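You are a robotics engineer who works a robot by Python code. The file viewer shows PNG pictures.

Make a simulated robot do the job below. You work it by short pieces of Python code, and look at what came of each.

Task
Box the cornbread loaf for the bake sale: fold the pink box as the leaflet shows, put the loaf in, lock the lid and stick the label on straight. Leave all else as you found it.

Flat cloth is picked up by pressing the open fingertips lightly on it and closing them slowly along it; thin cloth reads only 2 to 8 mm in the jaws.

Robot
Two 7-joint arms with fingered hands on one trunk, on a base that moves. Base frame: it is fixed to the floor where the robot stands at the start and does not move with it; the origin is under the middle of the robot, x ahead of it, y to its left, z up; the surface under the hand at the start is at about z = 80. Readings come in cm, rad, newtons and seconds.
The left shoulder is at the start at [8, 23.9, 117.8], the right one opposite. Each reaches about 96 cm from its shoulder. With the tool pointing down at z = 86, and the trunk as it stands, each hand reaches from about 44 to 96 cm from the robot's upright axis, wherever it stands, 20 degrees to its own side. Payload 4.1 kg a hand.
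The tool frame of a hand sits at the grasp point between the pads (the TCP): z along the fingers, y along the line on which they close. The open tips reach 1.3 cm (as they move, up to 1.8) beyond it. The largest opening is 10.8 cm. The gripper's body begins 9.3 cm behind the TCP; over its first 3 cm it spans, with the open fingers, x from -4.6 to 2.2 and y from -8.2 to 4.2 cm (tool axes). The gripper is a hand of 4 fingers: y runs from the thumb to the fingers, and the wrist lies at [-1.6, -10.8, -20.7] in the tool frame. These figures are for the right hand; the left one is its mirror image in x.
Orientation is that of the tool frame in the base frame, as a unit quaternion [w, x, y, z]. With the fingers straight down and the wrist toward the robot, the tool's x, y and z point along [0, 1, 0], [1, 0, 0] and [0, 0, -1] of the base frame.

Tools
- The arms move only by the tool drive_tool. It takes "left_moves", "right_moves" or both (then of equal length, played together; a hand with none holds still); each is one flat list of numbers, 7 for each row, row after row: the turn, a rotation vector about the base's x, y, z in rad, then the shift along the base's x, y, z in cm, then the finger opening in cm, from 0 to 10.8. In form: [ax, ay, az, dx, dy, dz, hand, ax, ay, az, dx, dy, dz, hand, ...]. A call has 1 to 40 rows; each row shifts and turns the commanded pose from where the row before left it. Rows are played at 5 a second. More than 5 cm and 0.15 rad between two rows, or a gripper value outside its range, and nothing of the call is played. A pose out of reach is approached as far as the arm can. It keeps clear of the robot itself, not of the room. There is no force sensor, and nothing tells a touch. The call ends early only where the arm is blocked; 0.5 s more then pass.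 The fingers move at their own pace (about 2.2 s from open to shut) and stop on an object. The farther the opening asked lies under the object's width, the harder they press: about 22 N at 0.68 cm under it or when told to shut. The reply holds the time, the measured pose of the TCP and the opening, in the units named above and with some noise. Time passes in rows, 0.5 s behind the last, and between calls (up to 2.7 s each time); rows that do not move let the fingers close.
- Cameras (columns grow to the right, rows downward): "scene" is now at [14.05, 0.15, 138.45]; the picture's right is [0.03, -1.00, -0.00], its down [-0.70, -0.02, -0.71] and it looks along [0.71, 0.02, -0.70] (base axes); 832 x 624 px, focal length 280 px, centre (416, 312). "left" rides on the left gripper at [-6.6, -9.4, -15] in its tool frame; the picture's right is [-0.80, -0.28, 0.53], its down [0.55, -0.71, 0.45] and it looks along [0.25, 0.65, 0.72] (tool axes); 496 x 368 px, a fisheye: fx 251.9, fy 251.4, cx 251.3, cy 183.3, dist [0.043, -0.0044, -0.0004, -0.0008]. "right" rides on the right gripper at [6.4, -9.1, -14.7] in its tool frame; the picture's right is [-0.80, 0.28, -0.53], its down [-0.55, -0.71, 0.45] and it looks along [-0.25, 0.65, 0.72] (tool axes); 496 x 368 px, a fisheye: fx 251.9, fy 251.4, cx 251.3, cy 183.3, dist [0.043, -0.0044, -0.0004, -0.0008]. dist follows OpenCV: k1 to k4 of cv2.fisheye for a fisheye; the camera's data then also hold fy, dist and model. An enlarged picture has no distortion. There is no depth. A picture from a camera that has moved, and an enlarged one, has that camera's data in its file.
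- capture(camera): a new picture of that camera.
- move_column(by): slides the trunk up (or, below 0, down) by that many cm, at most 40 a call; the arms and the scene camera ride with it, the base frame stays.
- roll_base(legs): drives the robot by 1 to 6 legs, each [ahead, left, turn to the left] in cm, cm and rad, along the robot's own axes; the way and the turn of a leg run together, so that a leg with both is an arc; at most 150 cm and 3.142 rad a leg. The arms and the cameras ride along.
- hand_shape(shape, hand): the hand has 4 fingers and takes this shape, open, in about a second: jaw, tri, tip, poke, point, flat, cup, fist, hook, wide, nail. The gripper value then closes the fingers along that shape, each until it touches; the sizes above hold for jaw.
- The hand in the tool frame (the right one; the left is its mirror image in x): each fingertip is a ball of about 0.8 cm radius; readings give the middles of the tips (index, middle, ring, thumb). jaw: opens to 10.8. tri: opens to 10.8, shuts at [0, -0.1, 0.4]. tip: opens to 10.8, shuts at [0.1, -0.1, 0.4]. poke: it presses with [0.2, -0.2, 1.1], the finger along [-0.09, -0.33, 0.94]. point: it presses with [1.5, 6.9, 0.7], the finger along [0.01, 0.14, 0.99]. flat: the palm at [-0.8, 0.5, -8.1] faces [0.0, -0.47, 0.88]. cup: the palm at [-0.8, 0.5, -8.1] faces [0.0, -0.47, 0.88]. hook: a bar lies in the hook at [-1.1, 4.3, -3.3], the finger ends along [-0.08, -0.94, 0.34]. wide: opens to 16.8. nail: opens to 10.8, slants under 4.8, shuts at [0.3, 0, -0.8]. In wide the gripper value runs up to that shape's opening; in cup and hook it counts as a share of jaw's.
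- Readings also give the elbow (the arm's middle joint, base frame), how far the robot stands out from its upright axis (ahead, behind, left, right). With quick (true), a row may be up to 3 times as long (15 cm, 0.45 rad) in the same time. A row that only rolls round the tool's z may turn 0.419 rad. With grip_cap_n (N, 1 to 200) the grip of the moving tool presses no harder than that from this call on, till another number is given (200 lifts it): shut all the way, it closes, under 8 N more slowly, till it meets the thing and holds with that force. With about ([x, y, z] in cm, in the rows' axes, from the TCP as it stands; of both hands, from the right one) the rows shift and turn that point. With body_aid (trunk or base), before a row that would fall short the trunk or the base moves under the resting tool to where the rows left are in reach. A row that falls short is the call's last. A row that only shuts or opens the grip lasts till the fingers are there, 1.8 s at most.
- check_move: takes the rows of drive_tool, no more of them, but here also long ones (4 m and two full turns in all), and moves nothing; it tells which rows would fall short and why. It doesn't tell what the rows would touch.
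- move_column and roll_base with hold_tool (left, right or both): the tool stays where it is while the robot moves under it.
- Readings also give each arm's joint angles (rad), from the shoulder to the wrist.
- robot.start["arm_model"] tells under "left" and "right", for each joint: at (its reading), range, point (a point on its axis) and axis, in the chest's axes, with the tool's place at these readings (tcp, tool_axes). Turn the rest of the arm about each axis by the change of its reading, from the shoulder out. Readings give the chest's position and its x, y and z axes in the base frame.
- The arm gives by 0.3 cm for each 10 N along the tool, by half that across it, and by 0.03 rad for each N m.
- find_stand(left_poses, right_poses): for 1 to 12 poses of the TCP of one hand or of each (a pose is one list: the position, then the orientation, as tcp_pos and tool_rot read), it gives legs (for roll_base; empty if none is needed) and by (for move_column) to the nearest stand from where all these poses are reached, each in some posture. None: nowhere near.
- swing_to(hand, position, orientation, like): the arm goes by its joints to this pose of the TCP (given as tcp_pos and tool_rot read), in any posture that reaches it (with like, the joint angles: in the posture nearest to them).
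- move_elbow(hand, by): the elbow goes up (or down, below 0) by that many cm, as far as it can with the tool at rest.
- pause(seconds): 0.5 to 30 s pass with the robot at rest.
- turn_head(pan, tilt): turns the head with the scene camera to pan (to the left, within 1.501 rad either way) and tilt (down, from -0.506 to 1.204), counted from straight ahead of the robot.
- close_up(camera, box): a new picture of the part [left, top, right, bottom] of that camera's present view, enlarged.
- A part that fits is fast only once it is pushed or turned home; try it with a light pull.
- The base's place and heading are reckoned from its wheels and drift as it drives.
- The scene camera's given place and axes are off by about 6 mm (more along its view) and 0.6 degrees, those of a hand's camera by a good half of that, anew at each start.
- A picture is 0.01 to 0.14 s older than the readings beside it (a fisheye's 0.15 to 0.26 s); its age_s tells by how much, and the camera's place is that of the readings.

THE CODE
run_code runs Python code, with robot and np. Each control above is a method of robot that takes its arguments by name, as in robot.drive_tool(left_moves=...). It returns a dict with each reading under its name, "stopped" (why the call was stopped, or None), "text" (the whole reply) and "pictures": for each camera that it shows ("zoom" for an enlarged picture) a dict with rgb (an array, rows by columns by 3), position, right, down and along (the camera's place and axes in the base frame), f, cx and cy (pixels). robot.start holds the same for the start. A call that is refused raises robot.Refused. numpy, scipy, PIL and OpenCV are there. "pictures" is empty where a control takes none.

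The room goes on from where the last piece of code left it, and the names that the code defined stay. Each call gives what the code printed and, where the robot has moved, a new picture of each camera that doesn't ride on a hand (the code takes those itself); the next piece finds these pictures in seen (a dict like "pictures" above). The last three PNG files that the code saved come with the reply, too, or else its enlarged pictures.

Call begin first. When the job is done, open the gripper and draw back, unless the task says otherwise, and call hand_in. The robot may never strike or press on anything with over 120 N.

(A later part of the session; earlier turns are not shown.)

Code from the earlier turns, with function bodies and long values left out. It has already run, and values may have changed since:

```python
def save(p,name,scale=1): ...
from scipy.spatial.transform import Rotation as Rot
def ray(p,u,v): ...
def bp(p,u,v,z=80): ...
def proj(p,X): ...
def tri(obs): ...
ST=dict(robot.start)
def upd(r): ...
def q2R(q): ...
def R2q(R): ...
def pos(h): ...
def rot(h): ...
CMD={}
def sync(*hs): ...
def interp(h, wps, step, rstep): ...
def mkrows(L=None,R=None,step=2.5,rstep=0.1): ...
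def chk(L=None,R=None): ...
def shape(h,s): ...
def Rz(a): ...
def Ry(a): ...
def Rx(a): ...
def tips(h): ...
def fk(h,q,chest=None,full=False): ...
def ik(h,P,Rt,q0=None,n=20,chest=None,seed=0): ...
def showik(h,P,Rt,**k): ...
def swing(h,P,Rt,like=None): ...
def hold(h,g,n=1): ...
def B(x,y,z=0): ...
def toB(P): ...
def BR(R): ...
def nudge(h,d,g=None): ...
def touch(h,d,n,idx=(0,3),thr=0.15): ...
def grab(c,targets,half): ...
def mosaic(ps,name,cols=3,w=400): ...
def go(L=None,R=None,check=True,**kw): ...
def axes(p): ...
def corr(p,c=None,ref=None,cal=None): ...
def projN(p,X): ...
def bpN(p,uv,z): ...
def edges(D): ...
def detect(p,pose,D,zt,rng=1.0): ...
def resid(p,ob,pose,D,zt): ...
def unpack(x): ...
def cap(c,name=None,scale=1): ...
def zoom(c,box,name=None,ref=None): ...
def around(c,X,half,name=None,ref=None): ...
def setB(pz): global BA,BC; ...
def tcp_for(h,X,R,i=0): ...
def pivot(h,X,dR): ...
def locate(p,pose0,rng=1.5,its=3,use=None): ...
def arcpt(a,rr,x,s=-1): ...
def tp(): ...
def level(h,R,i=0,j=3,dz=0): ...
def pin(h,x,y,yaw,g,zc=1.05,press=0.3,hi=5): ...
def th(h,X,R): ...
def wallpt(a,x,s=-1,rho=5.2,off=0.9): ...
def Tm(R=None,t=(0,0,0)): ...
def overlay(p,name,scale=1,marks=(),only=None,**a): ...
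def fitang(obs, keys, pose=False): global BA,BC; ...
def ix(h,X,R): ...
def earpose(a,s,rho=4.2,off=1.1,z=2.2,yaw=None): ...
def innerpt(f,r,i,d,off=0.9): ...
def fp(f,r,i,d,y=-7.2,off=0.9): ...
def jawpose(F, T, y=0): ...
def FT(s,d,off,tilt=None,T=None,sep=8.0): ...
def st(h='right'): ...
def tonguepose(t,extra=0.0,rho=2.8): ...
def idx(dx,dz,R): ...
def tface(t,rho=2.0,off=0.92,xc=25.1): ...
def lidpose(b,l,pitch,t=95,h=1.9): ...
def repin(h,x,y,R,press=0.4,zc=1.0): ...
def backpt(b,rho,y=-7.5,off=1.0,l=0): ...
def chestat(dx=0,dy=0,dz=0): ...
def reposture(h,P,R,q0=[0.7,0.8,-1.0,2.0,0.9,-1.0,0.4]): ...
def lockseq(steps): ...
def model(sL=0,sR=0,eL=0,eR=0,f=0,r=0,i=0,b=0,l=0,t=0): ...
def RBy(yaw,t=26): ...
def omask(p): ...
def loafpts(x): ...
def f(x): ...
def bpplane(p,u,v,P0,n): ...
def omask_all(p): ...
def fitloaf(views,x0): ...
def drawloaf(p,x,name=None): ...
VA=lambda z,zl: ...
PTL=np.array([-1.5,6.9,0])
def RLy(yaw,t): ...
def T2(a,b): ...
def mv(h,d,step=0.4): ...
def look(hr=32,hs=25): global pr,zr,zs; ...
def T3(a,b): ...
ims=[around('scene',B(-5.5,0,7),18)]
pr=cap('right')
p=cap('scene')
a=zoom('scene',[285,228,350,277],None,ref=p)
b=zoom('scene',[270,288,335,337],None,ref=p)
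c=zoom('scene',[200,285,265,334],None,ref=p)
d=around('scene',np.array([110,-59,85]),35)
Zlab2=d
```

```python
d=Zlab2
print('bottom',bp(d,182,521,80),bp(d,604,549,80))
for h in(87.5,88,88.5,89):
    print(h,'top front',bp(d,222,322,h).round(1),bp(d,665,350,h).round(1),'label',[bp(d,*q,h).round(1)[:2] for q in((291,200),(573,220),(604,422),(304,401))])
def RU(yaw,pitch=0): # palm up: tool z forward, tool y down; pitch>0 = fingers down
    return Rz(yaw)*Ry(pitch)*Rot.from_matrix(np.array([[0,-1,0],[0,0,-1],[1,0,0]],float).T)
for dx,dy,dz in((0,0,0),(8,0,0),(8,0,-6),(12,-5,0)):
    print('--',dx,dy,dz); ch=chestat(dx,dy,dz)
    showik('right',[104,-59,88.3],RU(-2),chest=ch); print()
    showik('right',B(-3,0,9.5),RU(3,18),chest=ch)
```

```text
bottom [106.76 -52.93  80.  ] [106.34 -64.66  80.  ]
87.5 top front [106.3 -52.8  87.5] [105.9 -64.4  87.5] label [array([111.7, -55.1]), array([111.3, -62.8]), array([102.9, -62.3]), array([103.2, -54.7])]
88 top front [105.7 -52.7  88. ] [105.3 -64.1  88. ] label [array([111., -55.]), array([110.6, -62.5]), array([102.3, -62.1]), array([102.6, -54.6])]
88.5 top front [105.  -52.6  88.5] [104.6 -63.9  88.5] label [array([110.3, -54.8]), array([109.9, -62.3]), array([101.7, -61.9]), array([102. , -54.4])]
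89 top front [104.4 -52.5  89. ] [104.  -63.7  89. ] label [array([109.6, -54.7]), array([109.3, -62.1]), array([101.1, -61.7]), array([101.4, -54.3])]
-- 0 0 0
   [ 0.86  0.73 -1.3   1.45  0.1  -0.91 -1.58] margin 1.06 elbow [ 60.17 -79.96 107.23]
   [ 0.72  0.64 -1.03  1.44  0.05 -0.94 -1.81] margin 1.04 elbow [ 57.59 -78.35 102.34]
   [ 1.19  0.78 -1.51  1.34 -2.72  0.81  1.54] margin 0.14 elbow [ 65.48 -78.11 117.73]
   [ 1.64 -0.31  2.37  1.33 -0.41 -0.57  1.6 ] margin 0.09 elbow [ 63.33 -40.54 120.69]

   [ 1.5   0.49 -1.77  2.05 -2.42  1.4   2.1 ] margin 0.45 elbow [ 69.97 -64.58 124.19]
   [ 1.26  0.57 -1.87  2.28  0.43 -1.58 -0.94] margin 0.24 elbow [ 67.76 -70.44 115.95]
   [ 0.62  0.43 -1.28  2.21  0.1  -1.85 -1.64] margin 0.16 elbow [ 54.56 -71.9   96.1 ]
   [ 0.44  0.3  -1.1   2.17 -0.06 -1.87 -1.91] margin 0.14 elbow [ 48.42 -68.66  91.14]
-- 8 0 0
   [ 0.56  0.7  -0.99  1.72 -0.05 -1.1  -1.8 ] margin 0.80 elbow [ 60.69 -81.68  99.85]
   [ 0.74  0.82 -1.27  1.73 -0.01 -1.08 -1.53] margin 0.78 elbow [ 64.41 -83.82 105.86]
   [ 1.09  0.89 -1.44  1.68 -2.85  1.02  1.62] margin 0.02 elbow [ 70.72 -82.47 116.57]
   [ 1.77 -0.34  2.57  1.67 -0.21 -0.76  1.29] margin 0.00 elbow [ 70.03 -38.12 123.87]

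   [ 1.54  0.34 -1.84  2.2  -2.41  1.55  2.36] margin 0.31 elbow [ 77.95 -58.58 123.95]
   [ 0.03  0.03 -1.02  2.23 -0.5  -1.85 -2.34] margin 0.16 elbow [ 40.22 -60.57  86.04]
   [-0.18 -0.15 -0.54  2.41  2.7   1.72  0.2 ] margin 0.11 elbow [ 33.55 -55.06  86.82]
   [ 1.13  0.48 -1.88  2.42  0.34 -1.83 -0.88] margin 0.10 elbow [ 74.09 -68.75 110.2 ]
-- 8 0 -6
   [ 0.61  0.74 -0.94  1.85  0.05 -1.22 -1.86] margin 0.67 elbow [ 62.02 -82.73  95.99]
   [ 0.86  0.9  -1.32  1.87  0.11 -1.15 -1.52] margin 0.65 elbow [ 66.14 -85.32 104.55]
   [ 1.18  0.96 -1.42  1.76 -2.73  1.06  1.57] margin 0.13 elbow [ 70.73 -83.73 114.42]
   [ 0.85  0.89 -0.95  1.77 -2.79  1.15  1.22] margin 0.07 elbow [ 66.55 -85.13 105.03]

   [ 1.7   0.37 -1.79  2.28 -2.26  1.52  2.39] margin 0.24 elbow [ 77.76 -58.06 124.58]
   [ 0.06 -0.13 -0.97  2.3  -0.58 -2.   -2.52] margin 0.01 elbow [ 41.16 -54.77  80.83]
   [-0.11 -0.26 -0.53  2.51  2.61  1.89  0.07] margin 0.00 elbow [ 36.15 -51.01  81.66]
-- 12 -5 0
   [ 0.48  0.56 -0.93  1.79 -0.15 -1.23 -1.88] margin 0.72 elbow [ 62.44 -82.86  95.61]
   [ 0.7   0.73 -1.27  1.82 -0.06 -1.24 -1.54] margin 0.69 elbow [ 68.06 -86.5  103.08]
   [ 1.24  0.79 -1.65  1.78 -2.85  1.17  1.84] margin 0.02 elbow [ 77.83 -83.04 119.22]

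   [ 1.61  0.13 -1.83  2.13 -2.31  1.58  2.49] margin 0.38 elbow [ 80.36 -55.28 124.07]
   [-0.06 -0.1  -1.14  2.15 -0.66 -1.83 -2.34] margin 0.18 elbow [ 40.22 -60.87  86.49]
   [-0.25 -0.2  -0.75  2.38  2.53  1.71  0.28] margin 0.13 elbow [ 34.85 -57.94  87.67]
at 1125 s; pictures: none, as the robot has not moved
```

```python
go(R=[(np.array([82,-62,104.]),RBy(60,25))])
shape('right','tri'); hold('right',3,8); print(ST['right_opening'],ST['right_fingertips'],ST['right_joint angles'])
o=showik('right',[92,-60,103],RU(-2.6))
```

```text
right at [ 82.   -61.96 103.87] err [ 0.    0.04 -0.13] rot err 0.006 open 10.34 elbow [46.37, -97.91, 124.97]
right tri 10.34 [[0.92, 6.09, 0.36], [-0.96, 5.71, 0.48], [-2.72, -0.79, -6.04], [-0.7, -5.8, 0.3]]
3.06 [[0.92, 2.33, 0.39], [-1.05, 2.27, 0.46], [-2.7, -0.75, -5.93], [-0.15, -2.38, 0.32]] [0.778, 1.475, -0.836, 2.08, 2.059, -0.468, -0.609]
   [ 0.5   0.59 -0.6   2.09  0.07 -1.52 -2.18] margin 0.42 elbow [ 51.77 -79.54  97.3 ]
   [ 0.73  0.92 -0.99  2.13  0.2  -1.41 -1.76] margin 0.39 elbow [ 55.61 -87.   108.51]
   [ 1.02  1.07 -1.38  2.15  0.24 -1.3  -1.45] margin 0.37 elbow [ 58.42 -88.54 118.03]
   [ 1.3   1.1  -1.39  1.99 -2.59  1.19  1.56] margin 0.27 elbow [ 61.02 -86.75 126.24]
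at 1132 s; pictures: scene
```

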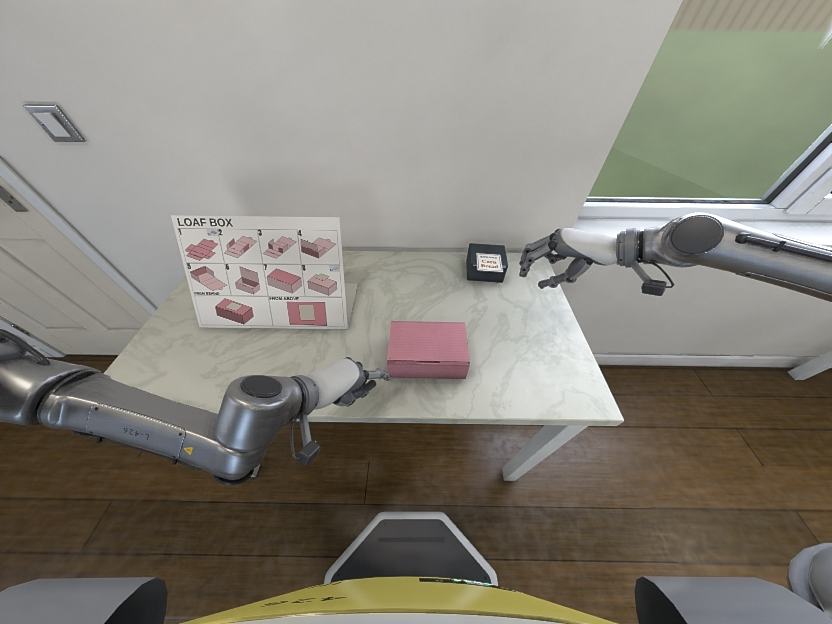

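```python
q0=np.array(ST['right_joint angles']); q1=np.array([0.8,0.96,-1.1,2.13,0.2,-1.38,-1.68])
for s in np.linspace(0,1,6):
    o=fk('right',q0+(q1-q0)*s,None,True); print(np.round(o[0],1),np.round(o[2][5],1))
swing('right',[92,-60,103],RU(-2.6),like=q1); CMD['right'][2]=3
upd(robot.pause(seconds=0.6)); pr=cap('right'); save(pr,'r.png')
```

```text
[ 81.7 -62.  104.2] [ 74.7 -79.2 118.4]
[ 82.6 -62.8  98.4] [ 75.9 -75.8 116.7]
[ 84.9 -63.7  95.2] [ 76.3 -71.6 115.5]
[ 88.1 -63.7  95. ] [ 75.7 -66.9 114.6]
[ 90.9 -62.3  97.7] [ 74. -62. 114.]
[ 91.9 -59.6 102.7] [ 71.3 -57.1 113.4]
right [ 92.06 -59.95 102.9 ] [0.798, 0.969, -1.084, 2.147, 0.213, -1.396, -1.674] [56.25, -88.04, 111.21]
at 1136 s; pictures: scene, r.png
```

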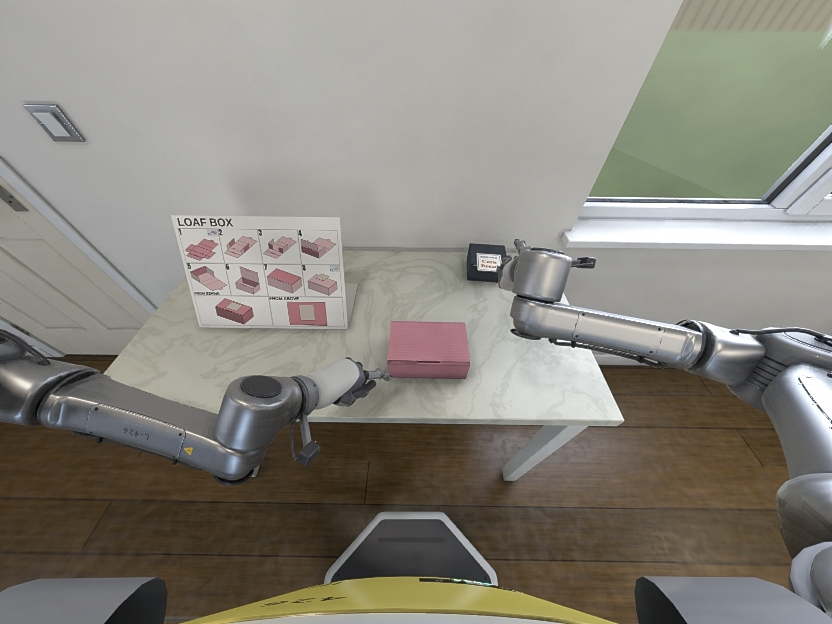

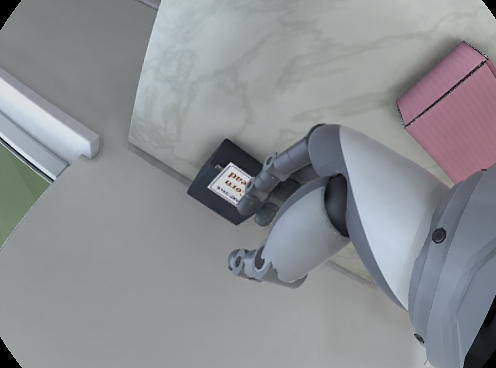

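```python
Lc=np.array([107.3,-58.7,87.3])
go(R=[(np.array([104,-67,98.]),RU(-2.6),3)]); upd(robot.pause(seconds=0.6))
pa=cap('right'); za=around('right',Lc,60,'z1.png',ref=pa)
go(R=[(np.array([96,-66,93.]),RU(-2.6),3),(np.array([96,-66,87.5]),RU(-2.6),3)]); upd(robot.pause(seconds=0.6))
pb=cap('right'); zb=around('right',Lc,60,'z2.png',ref=pb)
mosaic([pa,pb],'a.png',cols=2,w=600)
```

```text
right at [103.73 -67.07  98.01] err [-0.27 -0.07  0.01] rot err 0.005 open 3.11 elbow [57.45, -86.84, 111.37]
right at [ 95.88 -66.04  87.5 ] err [-0.12 -0.04  0.  ] rot err 0.001 open 3.11 elbow [52.28, -87.68, 104.99]
at 1140 s; pictures: scene, z1.png, z2.png, a.png
```

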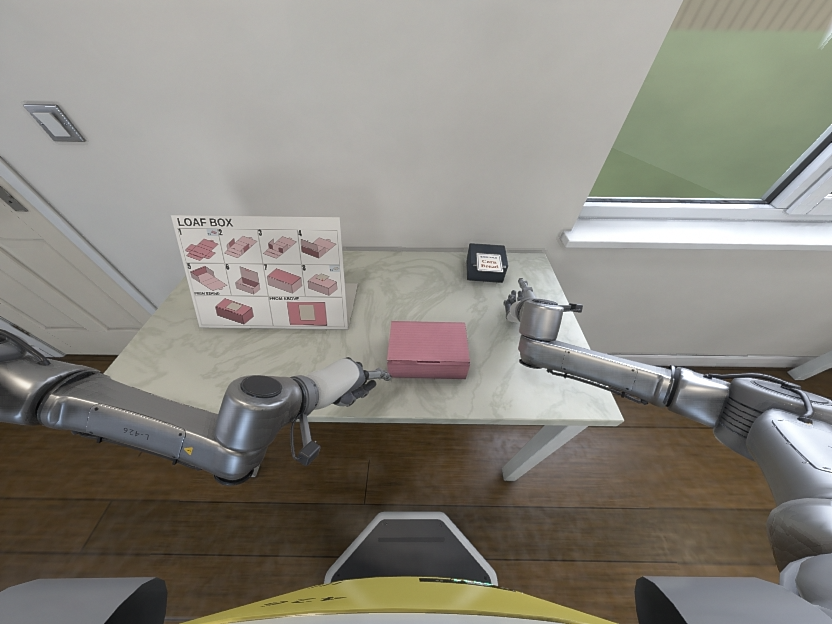

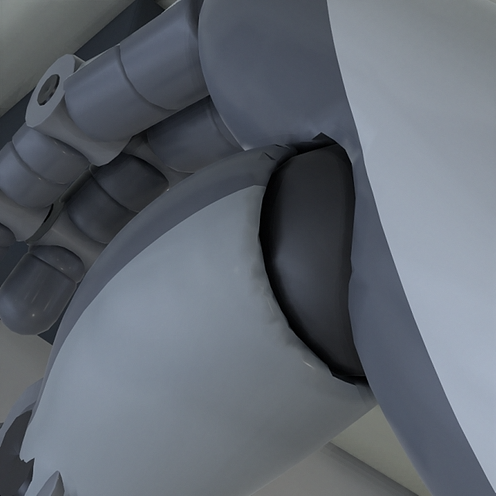

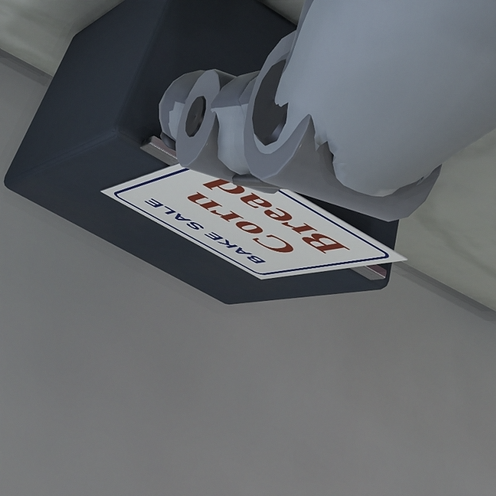

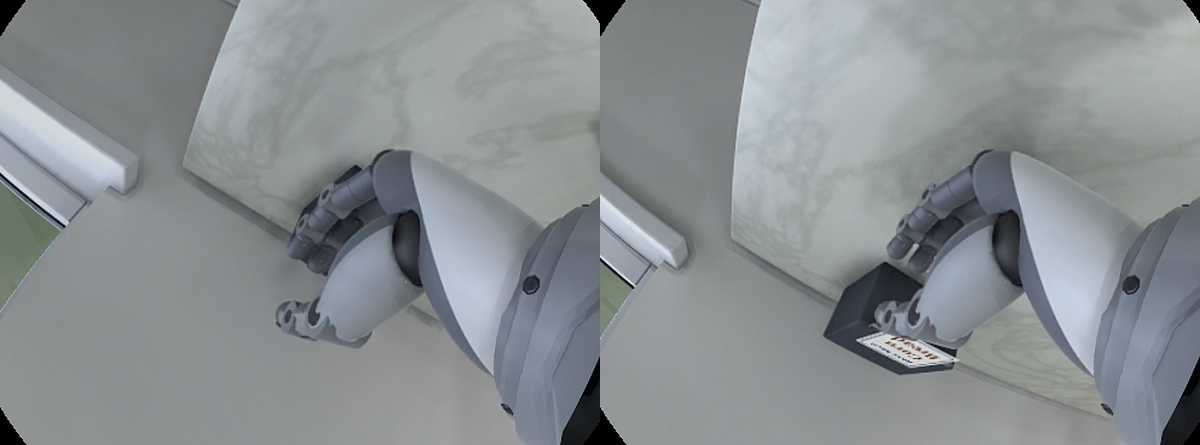

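```python
for nm,a,b in(('farL',(291,200),(261,279)),('farR',(573,220),(101,191)),('nearL',(304,401),(407,260))):
    print(nm,tri([(Zlab2,*a),(zb,*b)]))
go(R=[(np.array([96,-62,95.]),RU(-2.6),3),(np.array([102,-52,96.]),RU(-2.6),3)]); upd(robot.pause(seconds=0.6))
pa=cap('right'); za=around('right',Lc,55,'z1.png',ref=pa)
```

```text
farL (array([111.85, -55.2 ,  87.42]), [0.05, 0.05])
farR (array([111.36, -62.79,  87.47]), [0.04, 0.04])
nearL (array([103.44, -54.79,  87.41]), [0.07, 0.07])
right at [102.02 -51.98  96.08] err [0.02 0.02 0.08] rot err 0.004 open 3.11 elbow [61.54, -77.49, 106.9]
at 1143 s; pictures: scene, z1.png
```

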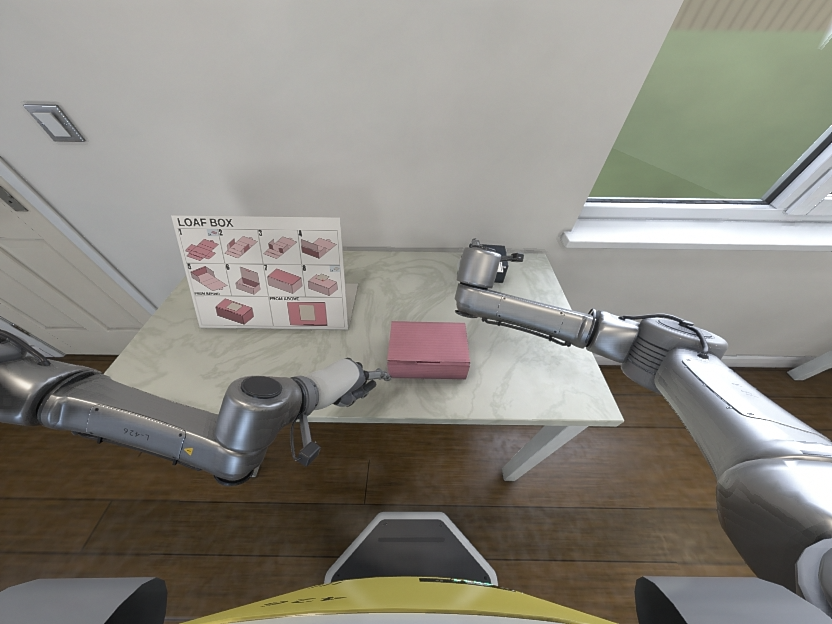

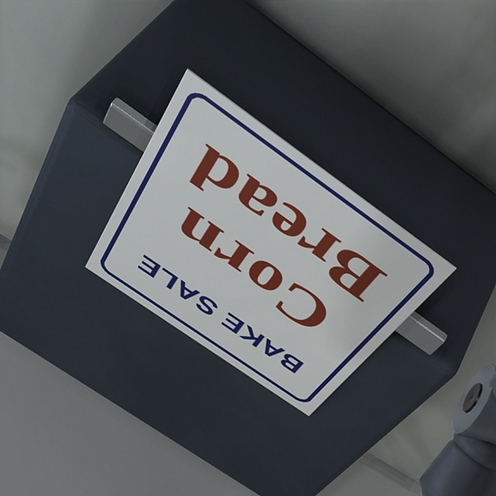

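```python
C={}
for nm,a,b,c in(('farL',(291,200),(261,279),(309,415.5)),('farR',(573,220),(101,191),(85,266)),('nearL',(304,401),(407,260),(457,267)),('nearR',(604,422),None,(187.5,68.5))):
    X,e=tri([(Zlab2,*a),(za,*c)]+([(zb,*b)] if b else [])); C[nm]=X; print(nm,X,e)
print('bar front R',tri([(Zlab2,639,366),(za,112,101)]),'bar front L',tri([(Zlab2,253,341),(za,446,338)]))
LC=np.mean(list(C.values()),0); ax=(C['farL']+C['farR']-C['nearL']-C['nearR'])/2; ay=(C['farL']-C['farR']+C['nearL']-C['nearR'])/2
print(LC,np.linalg.norm(ax),np.linalg.norm(ay),np.degrees(np.arctan2(ax[1],ax[0])),np.degrees(np.arctan2(-ay[0],ay[1])))
```

```text
farL [111.87 -55.23  87.43] [0.09, 0.07, 0.03]
farR [111.37 -62.82  87.5 ] [0.08, 0.08, 0.01]
nearL [103.45 -54.81  87.41] [0.09, 0.05, 0.06]
nearR [103.57 -62.57  86.93] [0.01, 0.01]
bar front R (array([106.11, -63.94,  86.72]), [0.02, 0.02]) bar front L (array([106.22, -53.74,  86.97]), [0.01, 0.01])
[107.56 -58.86  87.32] 8.12046060024554 7.681092833228132 -2.3746104511558945 -1.4130440228451862
at 1143 s; pictures: none, as the robot has not moved
```

```python
LY=-3.3; Rp=RU(LY); NE=np.array([103.22,-58.62,87.43])
PG=NE+Rz(LY).apply([0.58,0,-0.1])
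go(R=[(PG+Rz(LY).apply([-5,0,8]),Rp,2.2),(PG+Rz(LY).apply([-4,0,0]),Rp,2.2),(PG+Rz(LY).apply([-2,0,0]),Rp,2.2)],step=2.5)
go(R=[(PG,Rp,2.2)],step=0.6); upd(robot.pause(seconds=0.6))
print(tips('right').round(2),ST['right_joint angles'])
pa=cap('right'); za=around('right',NE+[2,0,0],60,'z1.png',ref=pa)
zs=around('scene',NE+[2,0,0],35,'z2.png')
```

```text
right at [101.85 -58.57  87.42] err [ 0.05 -0.03  0.09] rot err 0.006 open 2.01 elbow [57.86, -80.02, 103.97]
right at [103.81 -58.5   87.44] err [0.01 0.15 0.11] rot err 0.006 open 2.01 elbow [58.92, -78.89, 103.99]
[[104.25 -59.54  85.56]
 [104.24 -57.55  85.64]
 [ 98.01 -55.48  88.22]
 [104.06 -58.33  89.42]] [0.777, 0.672, -1.161, 1.443, 0.054, -0.951, -1.672]
at 1147 s; pictures: scene, z1.png, z2.png
```

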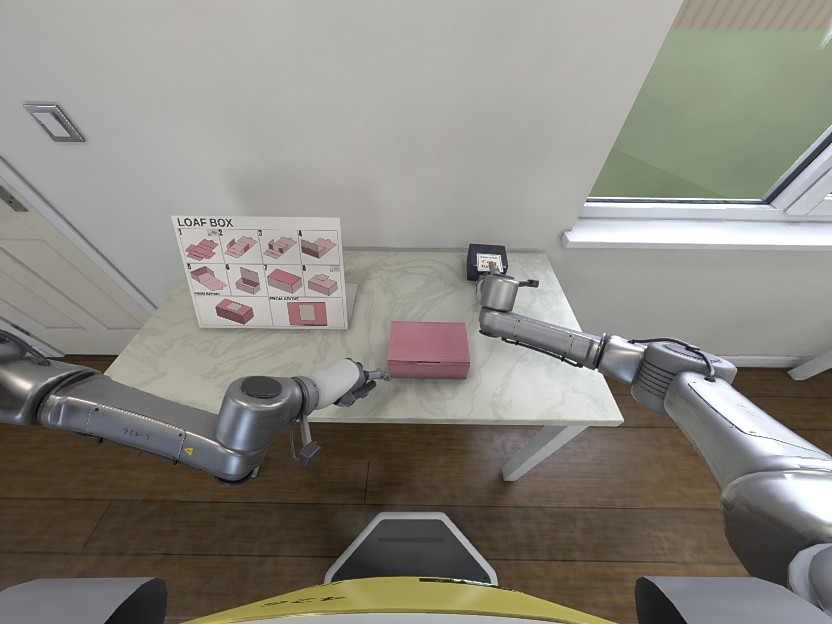

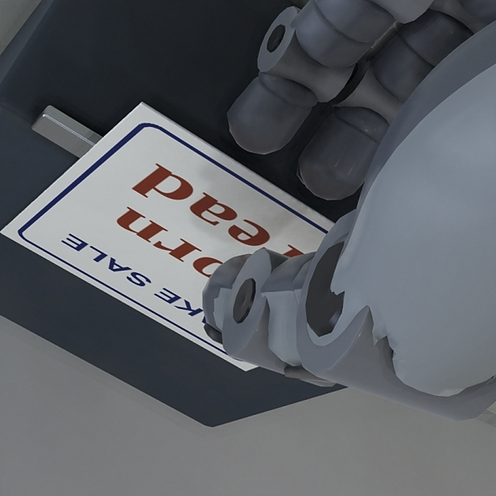

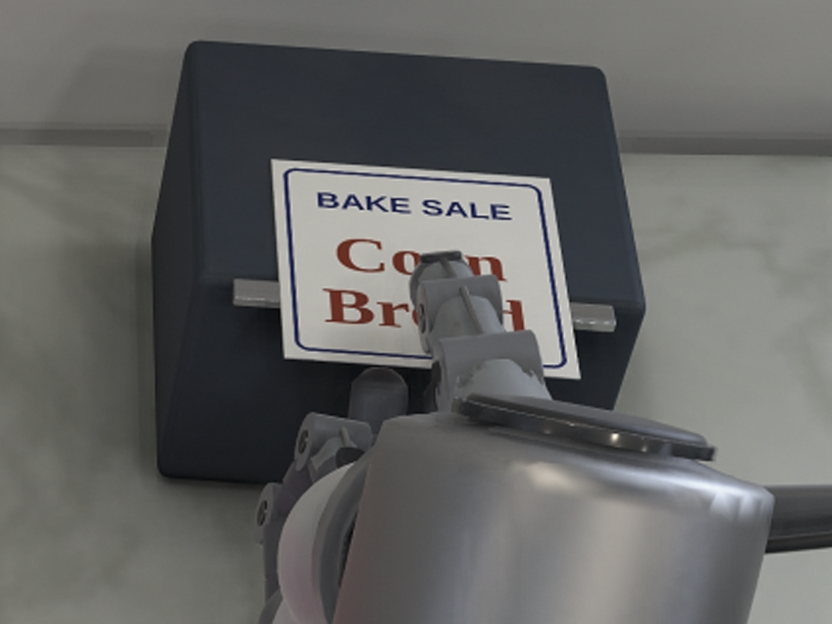

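```python
r=upd(robot.drive_tool(right_moves=[0,0,0,0,0,-0.05,1.0]*2+[0,0,0,0,0,0,0]*4,grip_cap_n=6)); CMD['right'][0]=CMD['right'][0]+[0,0,-0.1]; CMD['right'][2]=0
upd(robot.pause(seconds=0.6)); print(ST['right_opening'],tips('right').round(2))
pa=cap('right'); za=around('right',NE+[2,0,0],60,'z1.png',ref=pa)
zs=around('scene',NE+[2,0,0],35,'z2.png')
```

```text
0.0 [[104.   -59.6   86.8 ]
 [104.03 -57.77  86.76]
 [ 96.7  -55.61  87.74]
 [104.02 -58.77  88.17]]
at 1150 s; pictures: scene, z1.png, z2.png
```

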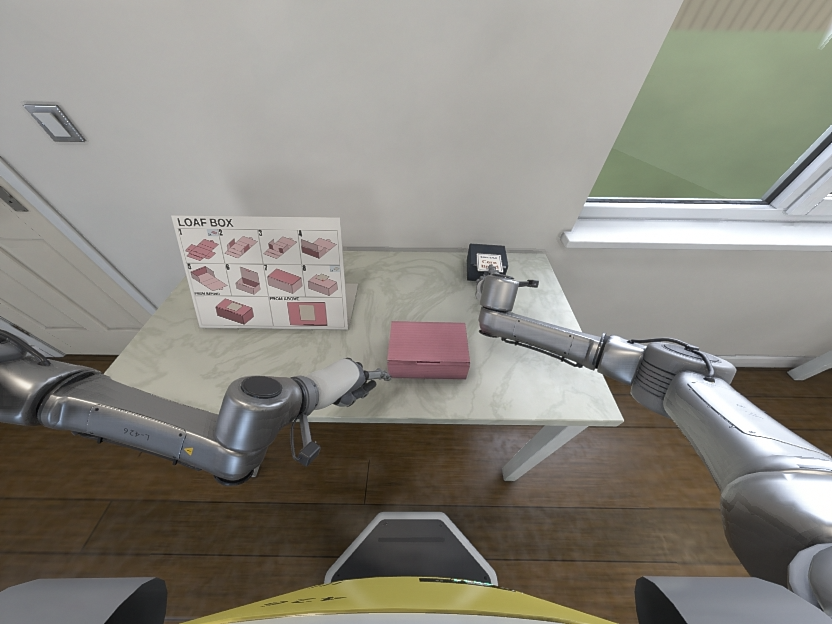

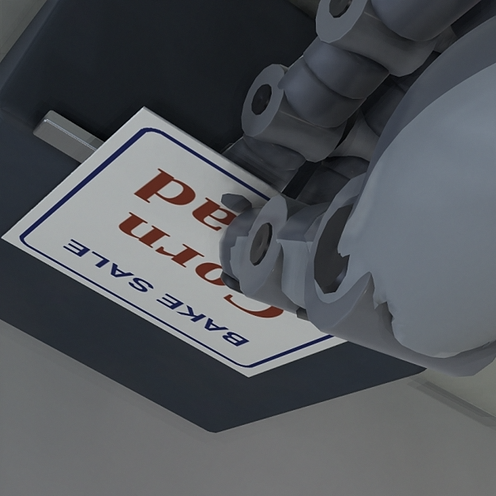

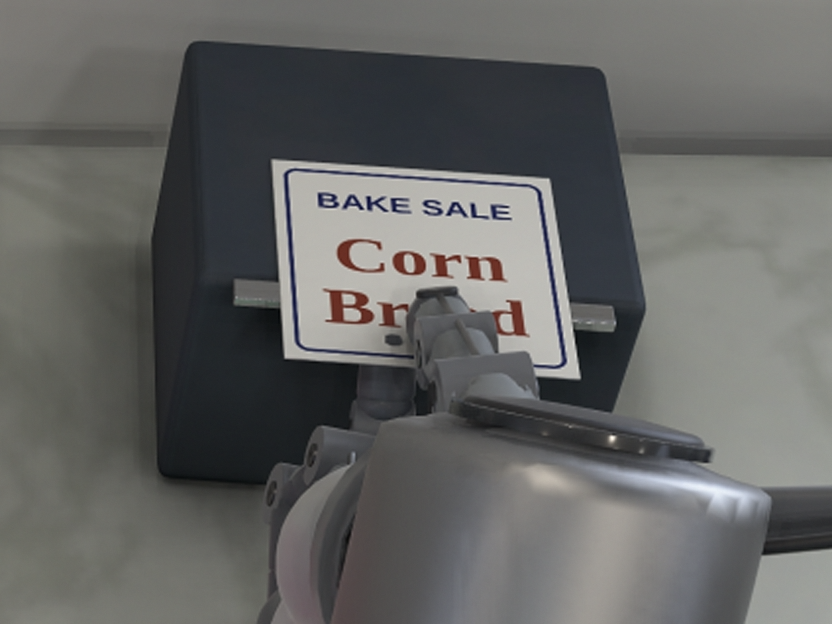

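```python
go(R=[(CMD['right'][0]+Rz(LY).apply([-1.2,0,0.4]),None,0)],step=0.25); upd(robot.pause(seconds=0.6)); print(ST['right_opening'],tips('right').round(2))
pa=cap('right'); za=around('right',NE+[1,0,0],60,'z1.png',ref=pa)
zs=around('scene',NE+[2,0,0],35,'z2.png')
```

```text
right at [102.65 -58.53  87.84] err [0.05 0.05 0.21] rot err 0.010 open 0.0 elbow [58.37, -79.46, 103.96]
0.0 [[103.1  -59.42  87.38]
 [103.06 -57.55  87.38]
 [ 95.77 -55.45  88.23]
 [102.97 -58.61  88.61]]
at 1152 s; pictures: scene, z1.png, z2.png
```

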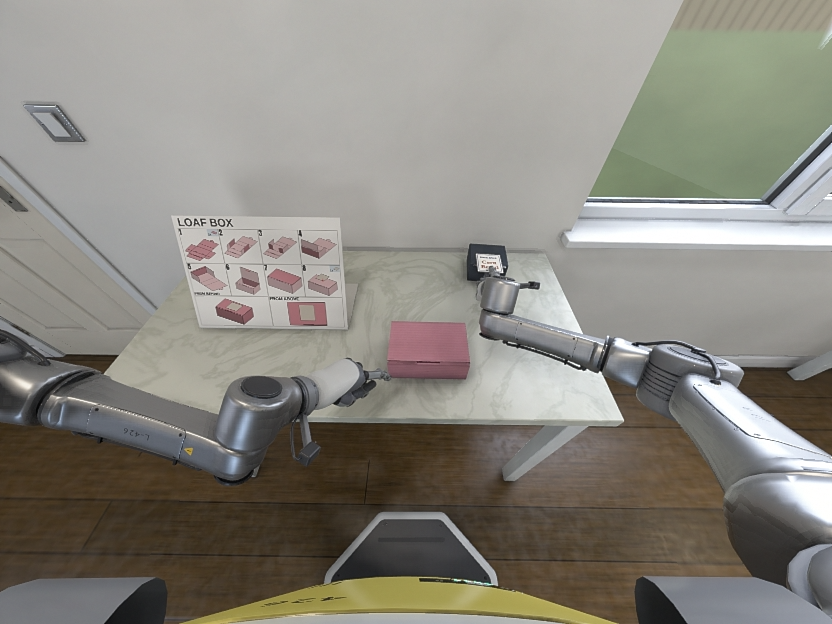

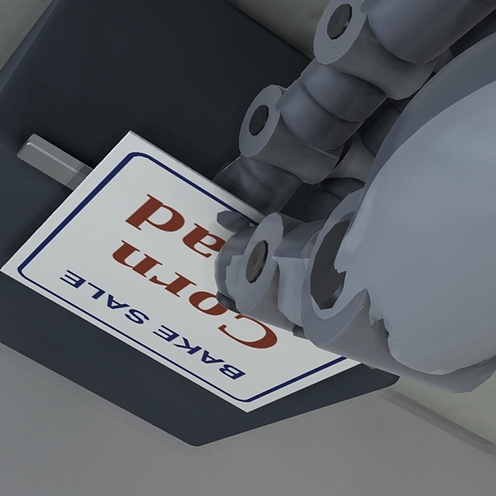

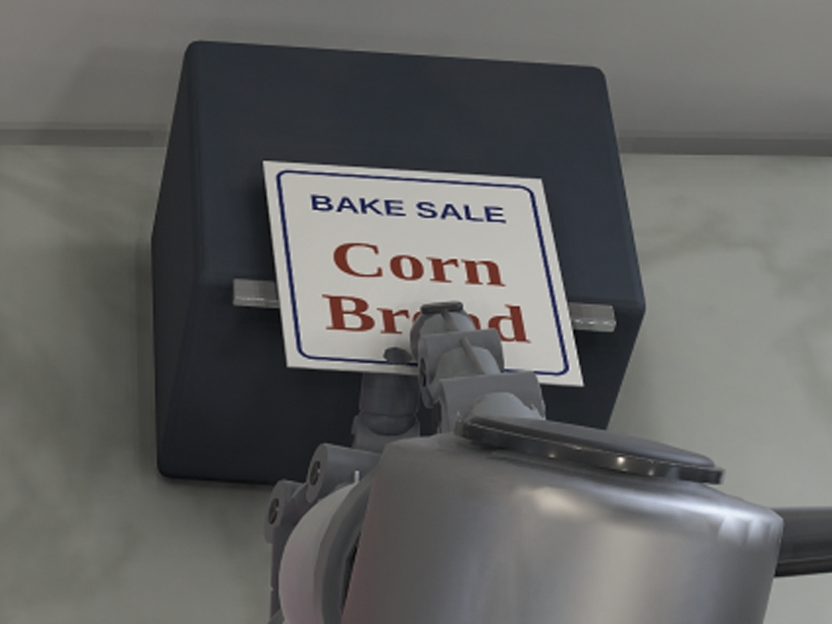

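```python
ref=cap('right'); u,v=proj(ref,pos('right')+[3,0,0]); LBOX=[u-62,v-62,u+62,v+62]
ims=[zoom('right',LBOX,None)]
r=upd(robot.drive_tool(right_moves=[0,0,0,0,0,0.2,0]*2,grip_cap_n=3)); CMD['right'][0]=CMD['right'][0]+[0,0,0.4]
for k in range(3):
    upd(robot.pause(seconds=[0.6,3,6][k])); print(ST['right_opening'],np.array(ST['right_fingertips'])[[0,1,3]].tolist()); ims.append(zoom('right',LBOX,None))
mosaic(ims,'a.png',cols=2,w=496)
zs=around('scene',NE+[2,0,0],35,'z2.png')
```

```text
0.0 [[0.94, 0.5, 0.39], [-0.89, 0.61, 0.29], [0.1, -0.91, 0.32]]
0.0 [[0.89, 0.54, 0.55], [-0.89, 0.61, 0.29], [0.1, -0.91, 0.32]]
0.0 [[1.04, 0.48, 0.37], [-0.9, 0.45, 0.3], [0.07, -0.77, 0.4]]
at 1163 s; pictures: scene, a.png, z2.png
```

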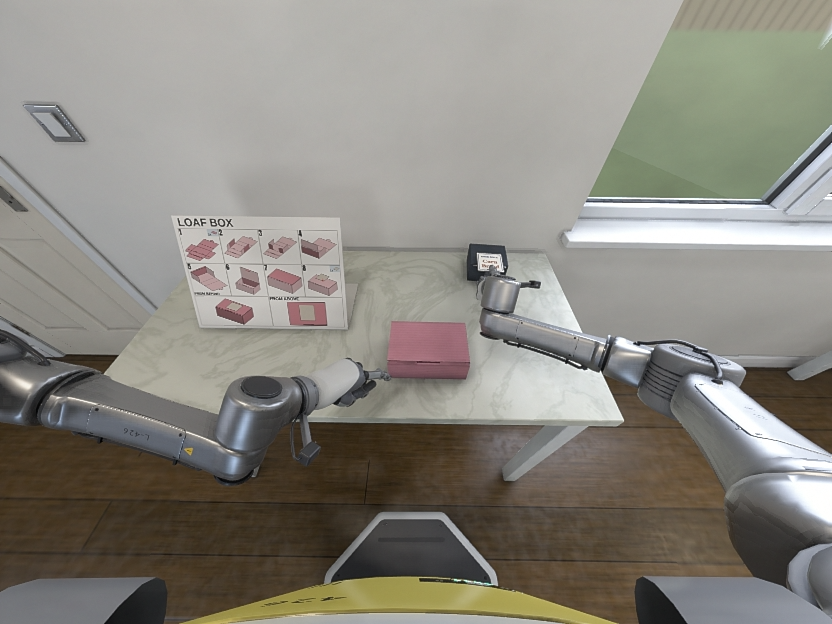

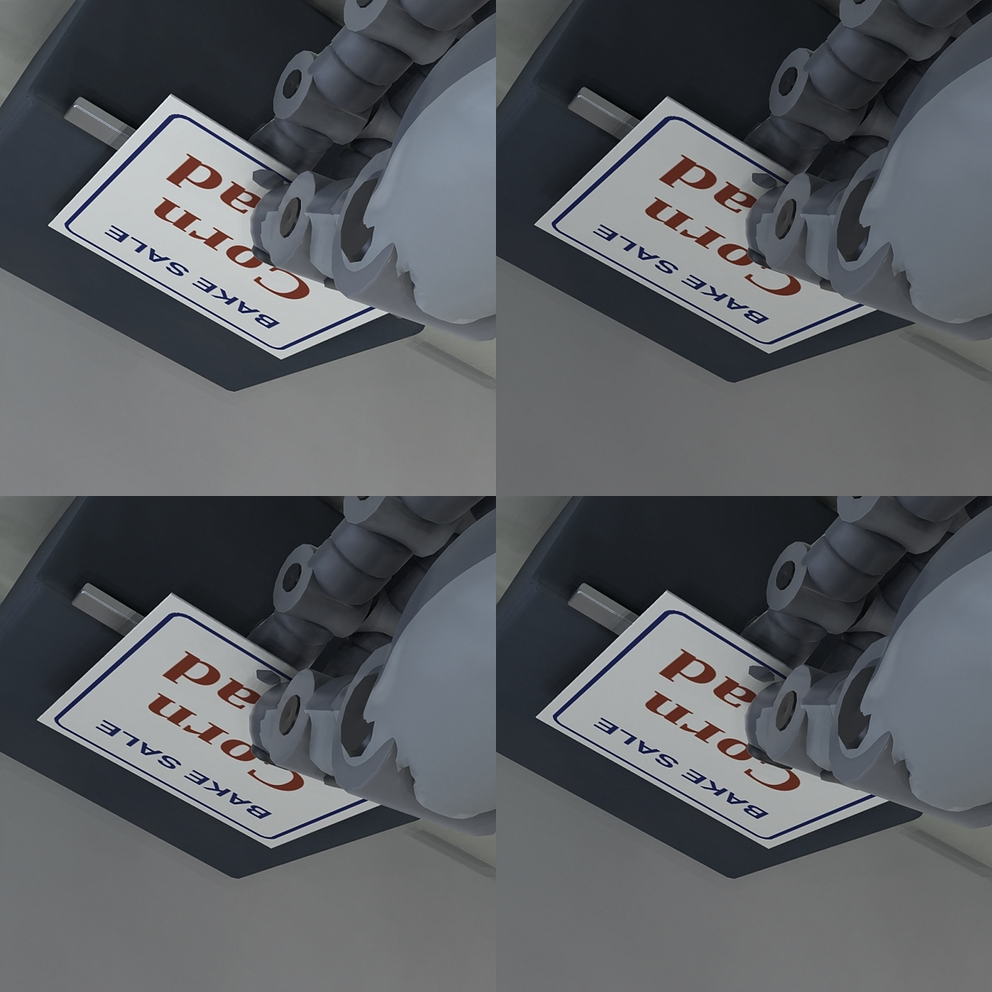

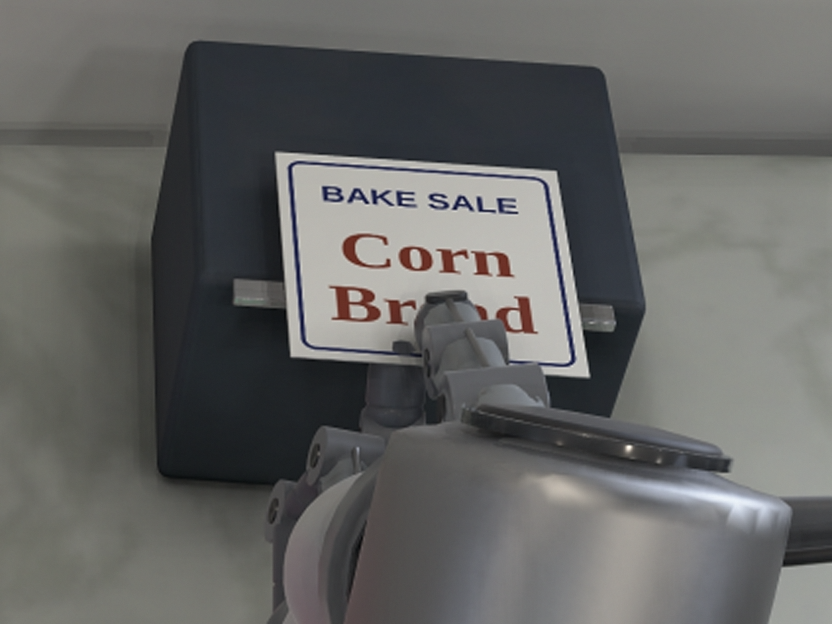

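```python
go(R=[(CMD['right'][0]+[-2,0,7],None,0)],step=1.2)
RLp=RLy(-65,12)
for dx,dy,dz in((-6,0,0),(-9,0,0),(-9,0,-4),(-8,5,0)):
    print('--',dx,dy,dz); ch=chestat(dx,dy,dz)
    showik('right',B(-3.3,0,9.3),RU(2.5,17),chest=ch); print()
    showik('left',B(3.9,0,8)-RLp.apply(PTL),RLp,chest=ch)
print(ST['left_joint angles'],ST['right_joint angles'])
```

```text
right at [100.53 -58.56  95.12] err [-0.07  0.02  0.09] rot err 0.008 open 0.0 elbow [58.5, -82.55, 107.25]
-- -6 0 0
   [ 1.47  0.54 -1.74  1.92 -2.41  1.3   1.95] margin 0.45 elbow [ 63.85 -66.52 123.89]
   [ 1.2   0.6  -1.76  2.15  0.43 -1.5  -1.1 ] margin 0.37 elbow [ 61.01 -72.11 114.51]
   [ 0.78  0.5  -1.33  2.1   0.23 -1.7  -1.55] margin 0.31 elbow [ 53.24 -73.01 100.97]
   [ 0.53  0.33 -1.06  2.05  0.03 -1.76 -1.9 ] margin 0.24 elbow [ 45.86 -69.15  93.18]

   [ 0.58  0.42 -0.6   1.78  0.94 -1.11 -0.28] margin 0.74 elbow [44.78 -1.75 96.14]
   [ 0.78  0.67 -0.99  1.8   1.04 -0.77 -0.03] margin 0.72 elbow [ 48.8    4.95 104.59]
   [ 1.33  0.8  -1.9   1.68  0.28 -0.07  1.17] margin 0.67 elbow [ 56.02   4.69 121.44]
   [ 1.33  0.79 -1.9   1.57 -0.25  0.04  1.7 ] margin 0.66 elbow [ 56.19   4.39 121.39]
-- -9 0 0
   [ 1.47  0.55 -1.72  1.84 -2.39  1.24  1.87] margin 0.47 elbow [ 60.75 -67.22 123.84]
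   [ 1.18  0.61 -1.7   2.07  0.45 -1.45 -1.18] margin 0.44 elbow [ 57.8  -72.49 114.23]
   [ 0.8   0.5  -1.29  2.03  0.26 -1.64 -1.59] margin 0.37 elbow [ 50.83 -72.8  101.59]
   [ 0.61  0.37 -1.07  1.99  0.11 -1.7  -1.85] margin 0.30 elbow [ 45.61 -69.97  95.4 ]

   [ 0.67  0.45 -0.66  1.67  1.02 -1.03 -0.29] margin 0.84 elbow [44.43 -1.26 98.66]
   [ 1.22  0.75 -1.66  1.34 -0.83  0.28  2.17] margin 0.83 elbow [ 52.82   3.77 117.54]
   [ 0.83  0.64 -0.98  1.69  1.12 -0.77 -0.12] margin 0.83 elbow [ 47.34   3.45 105.23]
   [ 1.32  0.75 -1.87  1.44 -0.31  0.14  1.76] margin 0.70 elbow [ 53.79   3.1  120.53]
-- -9 0 -4
   [ 1.54  0.59 -1.7   1.88 -2.32  1.26  1.86] margin 0.55 elbow [ 60.75 -67.6  123.17]
   [ 1.32  0.64 -1.74  2.15  0.54 -1.44 -1.12] margin 0.37 elbow [ 59.17 -72.14 115.35]
   [ 0.9   0.54 -1.29  2.11  0.36 -1.69 -1.54] margin 0.31 elbow [ 53.18 -73.08 100.93]
   [ 0.68  0.39 -1.06  2.07  0.19 -1.79 -1.82] margin 0.22 elbow [ 47.89 -70.    93.4 ]

   [ 1.34  0.79 -1.77  1.43 -0.69  0.24  2.14] margin 0.80 elbow [ 53.47   4.07 118.15]
   [ 0.7   0.46 -0.62  1.73  1.03 -1.11 -0.24] margin 0.78 elbow [45.34 -1.09 95.65]
   [ 0.89  0.68 -0.99  1.75  1.15 -0.79 -0.05] margin 0.76 elbow [ 48.31   4.49 103.75]
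   [ 1.41  0.79 -1.91  1.5  -0.3   0.14  1.82] margin 0.66 elbow [ 53.96   3.47 120.22]
-- -8 5 0
   [ 1.38  0.69 -1.67  1.96 -2.46  1.27  1.83] margin 0.40 elbow [ 60.34 -68.06 122.65]
   [ 0.83  0.67 -1.37  2.14  0.29 -1.58 -1.51] margin 0.37 elbow [ 51.69 -73.18 104.72]
   [ 1.08  0.73 -1.65  2.16  0.37 -1.46 -1.26] margin 0.35 elbow [ 56.13 -72.85 112.63]
   [ 0.49  0.43 -0.98  2.09  0.08 -1.7  -1.96] margin 0.31 elbow [ 43.   -68.28  93.81]

   [ 0.86  0.56 -1.04  1.69  1.01 -0.76  0.02] margin 0.82 elbow [ 49.61   5.72 104.73]
   [ 1.32  0.69 -1.8   1.65  0.67 -0.18  0.81] margin 0.77 elbow [ 55.75   5.9  119.72]
   [ 1.35  0.66 -1.87  1.4  -0.55  0.11  2.05] margin 0.70 elbow [ 56.31   4.89 120.44]
   [ 0.63  0.29 -0.6   1.66  0.87 -1.13 -0.28] margin 0.69 elbow [44.82 -1.84 95.96]
[0.883, 1.103, -1.822, 2.489, -0.257, -0.991, 1.489] [0.808, 0.791, -1.126, 1.731, 0.147, -1.145, -1.703]
at 1164 s; pictures: scene
```

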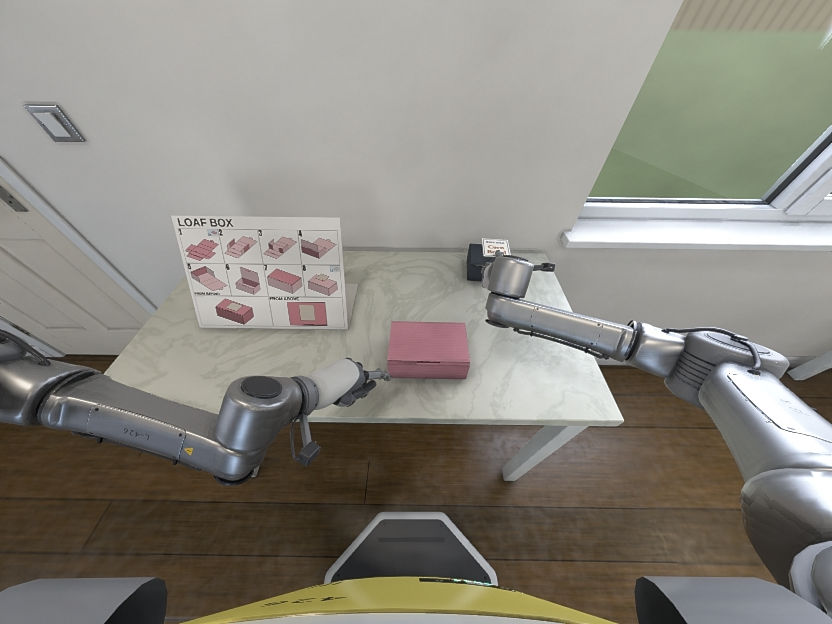

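```python
r=upd(robot.roll_base(legs=[[-7,0,0]])); sync(); CMD['right'][2]=0; print(ST['robot x, y, heading'],CMD['left'][2])
go(L=[ix('left',B(-12,12,14),RLy(-50,10)),ix('left',B(4,9,15),RLp)]); upd(robot.pause(seconds=0.6))
print(ST['left_joint angles'],ST['left_elbow'])
zs=around('scene',B(0,0,5),50,'z.png'); pl=cap('left'); zl=around('left',B(0,0,6),110,'z2.png',ref=pl)
save(zoom('right',LBOX,None),'r.png')
```

```text
[14.63, -39.36, 0.057] 0.0
left at [ 78.04 -24.49  93.68] err [-0.12  0.11  0.11] rot err 0.003 open 10.38 elbow [51.49, 9.32, 130.0]
[1.501, 1.026, -2.039, 1.787, 0.377, 0.098, 1.107] [51.49, 9.32, 130.0]
at 1170 s; pictures: scene, z.png, z2.png, r.png
```

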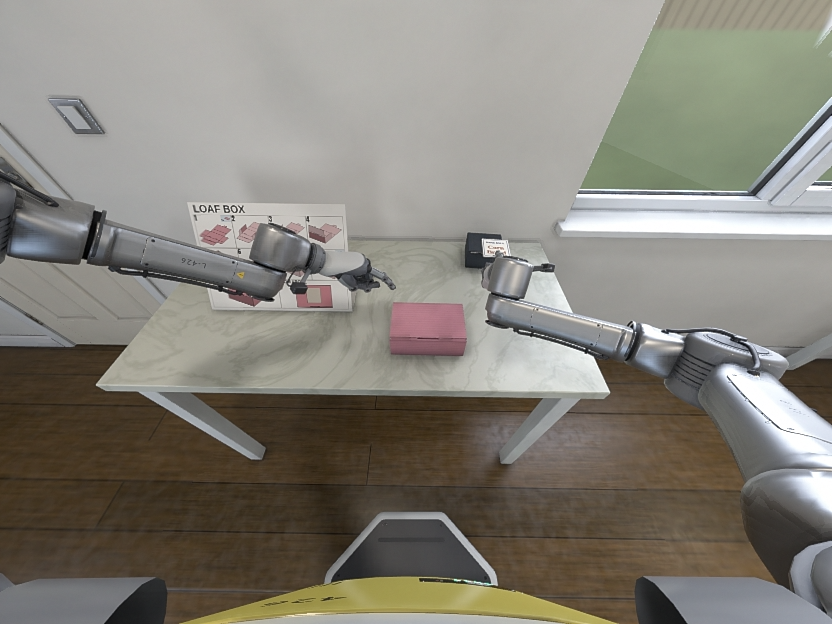

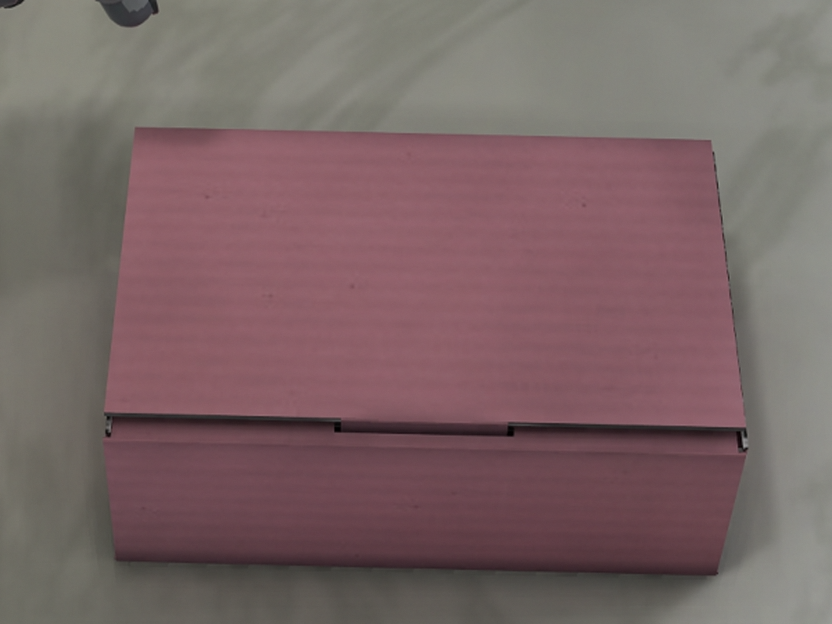

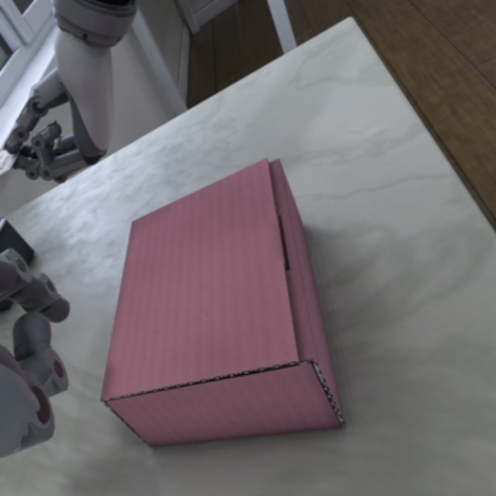

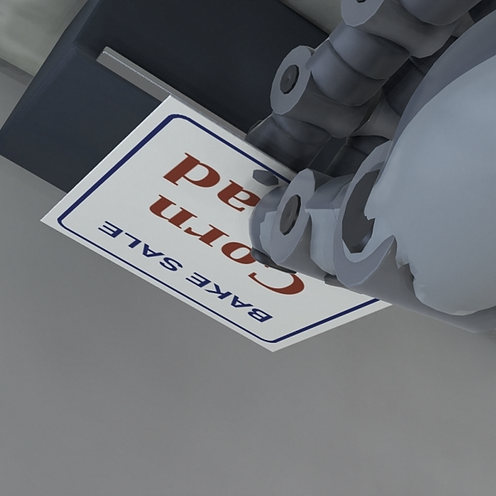

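```python
LD={}
for nm,a,b in(('bl',(135,127),(101,400)),('br',(711,140),(132,221)),('fr',(744,428),(267,158)),('fl',(105,412),(299,361))):
    X,e=tri([(zs,*a),(zl,*b)]); LD[nm]=X; print(nm,X,e,'plane',bp(zs,*a,87.1))
LIDC=np.mean(list(LD.values()),0); ay=(LD['bl']-LD['br']+LD['fl']-LD['fr'])/2; ax=(LD['bl']+LD['br']-LD['fl']-LD['fr'])/2
print(LIDC,np.linalg.norm(ax),np.linalg.norm(ay),np.degrees(np.arctan2(ax[1],ax[0])),np.degrees(np.arctan2(-ay[0],ay[1])))
LIDA=np.degrees(np.arctan2(-ay[0],ay[1]))
go(R=[(np.array([82,-50,96.]),RU(0,6),0),(LIDC+Rz(LIDA).apply([-3.6,0,5.5]),RU(LIDA,17),0)],step=2,rstep=0.06); upd(robot.pause(seconds=0.6))
print(ST['right_joint angles'])
zs=around('scene',B(0,0,8),50,'z.png'); pl=cap('left'); zl=around('left',B(0,0,8),100,'z2.png',ref=pl)
pr=cap('right'); zr=around('right',B(0,0,8),110,'r.png',ref=pr)
```

```text
bl [ 82.11 -30.54  86.89] [0.09, 0.09] plane [ 82.03 -30.57  87.1 ]
br [ 82.76 -49.68  86.9 ] [0.05, 0.05] plane [ 82.65 -49.65  87.1 ]
fr [ 70.94 -49.99  87.07] [0.04, 0.04] plane [ 70.97 -50.    87.1 ]
fl [ 70.32 -30.9   87.09] [0.07, 0.07] plane [ 70.39 -30.93  87.1 ]
[ 76.53 -40.28  86.99] 11.811292208393308 19.126067997712113 1.6270706380409719 1.9068028124860448
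right at [ 72.93 -40.27  92.45] err [-0.    0.13 -0.04] rot err 0.005 open 0.0 elbow [52.64, -72.38, 101.21]
[0.799, 0.475, -1.257, 2.133, 0.262, -1.778, -1.581]
at 1174 s; pictures: scene, z.png, z2.png, r.png
```

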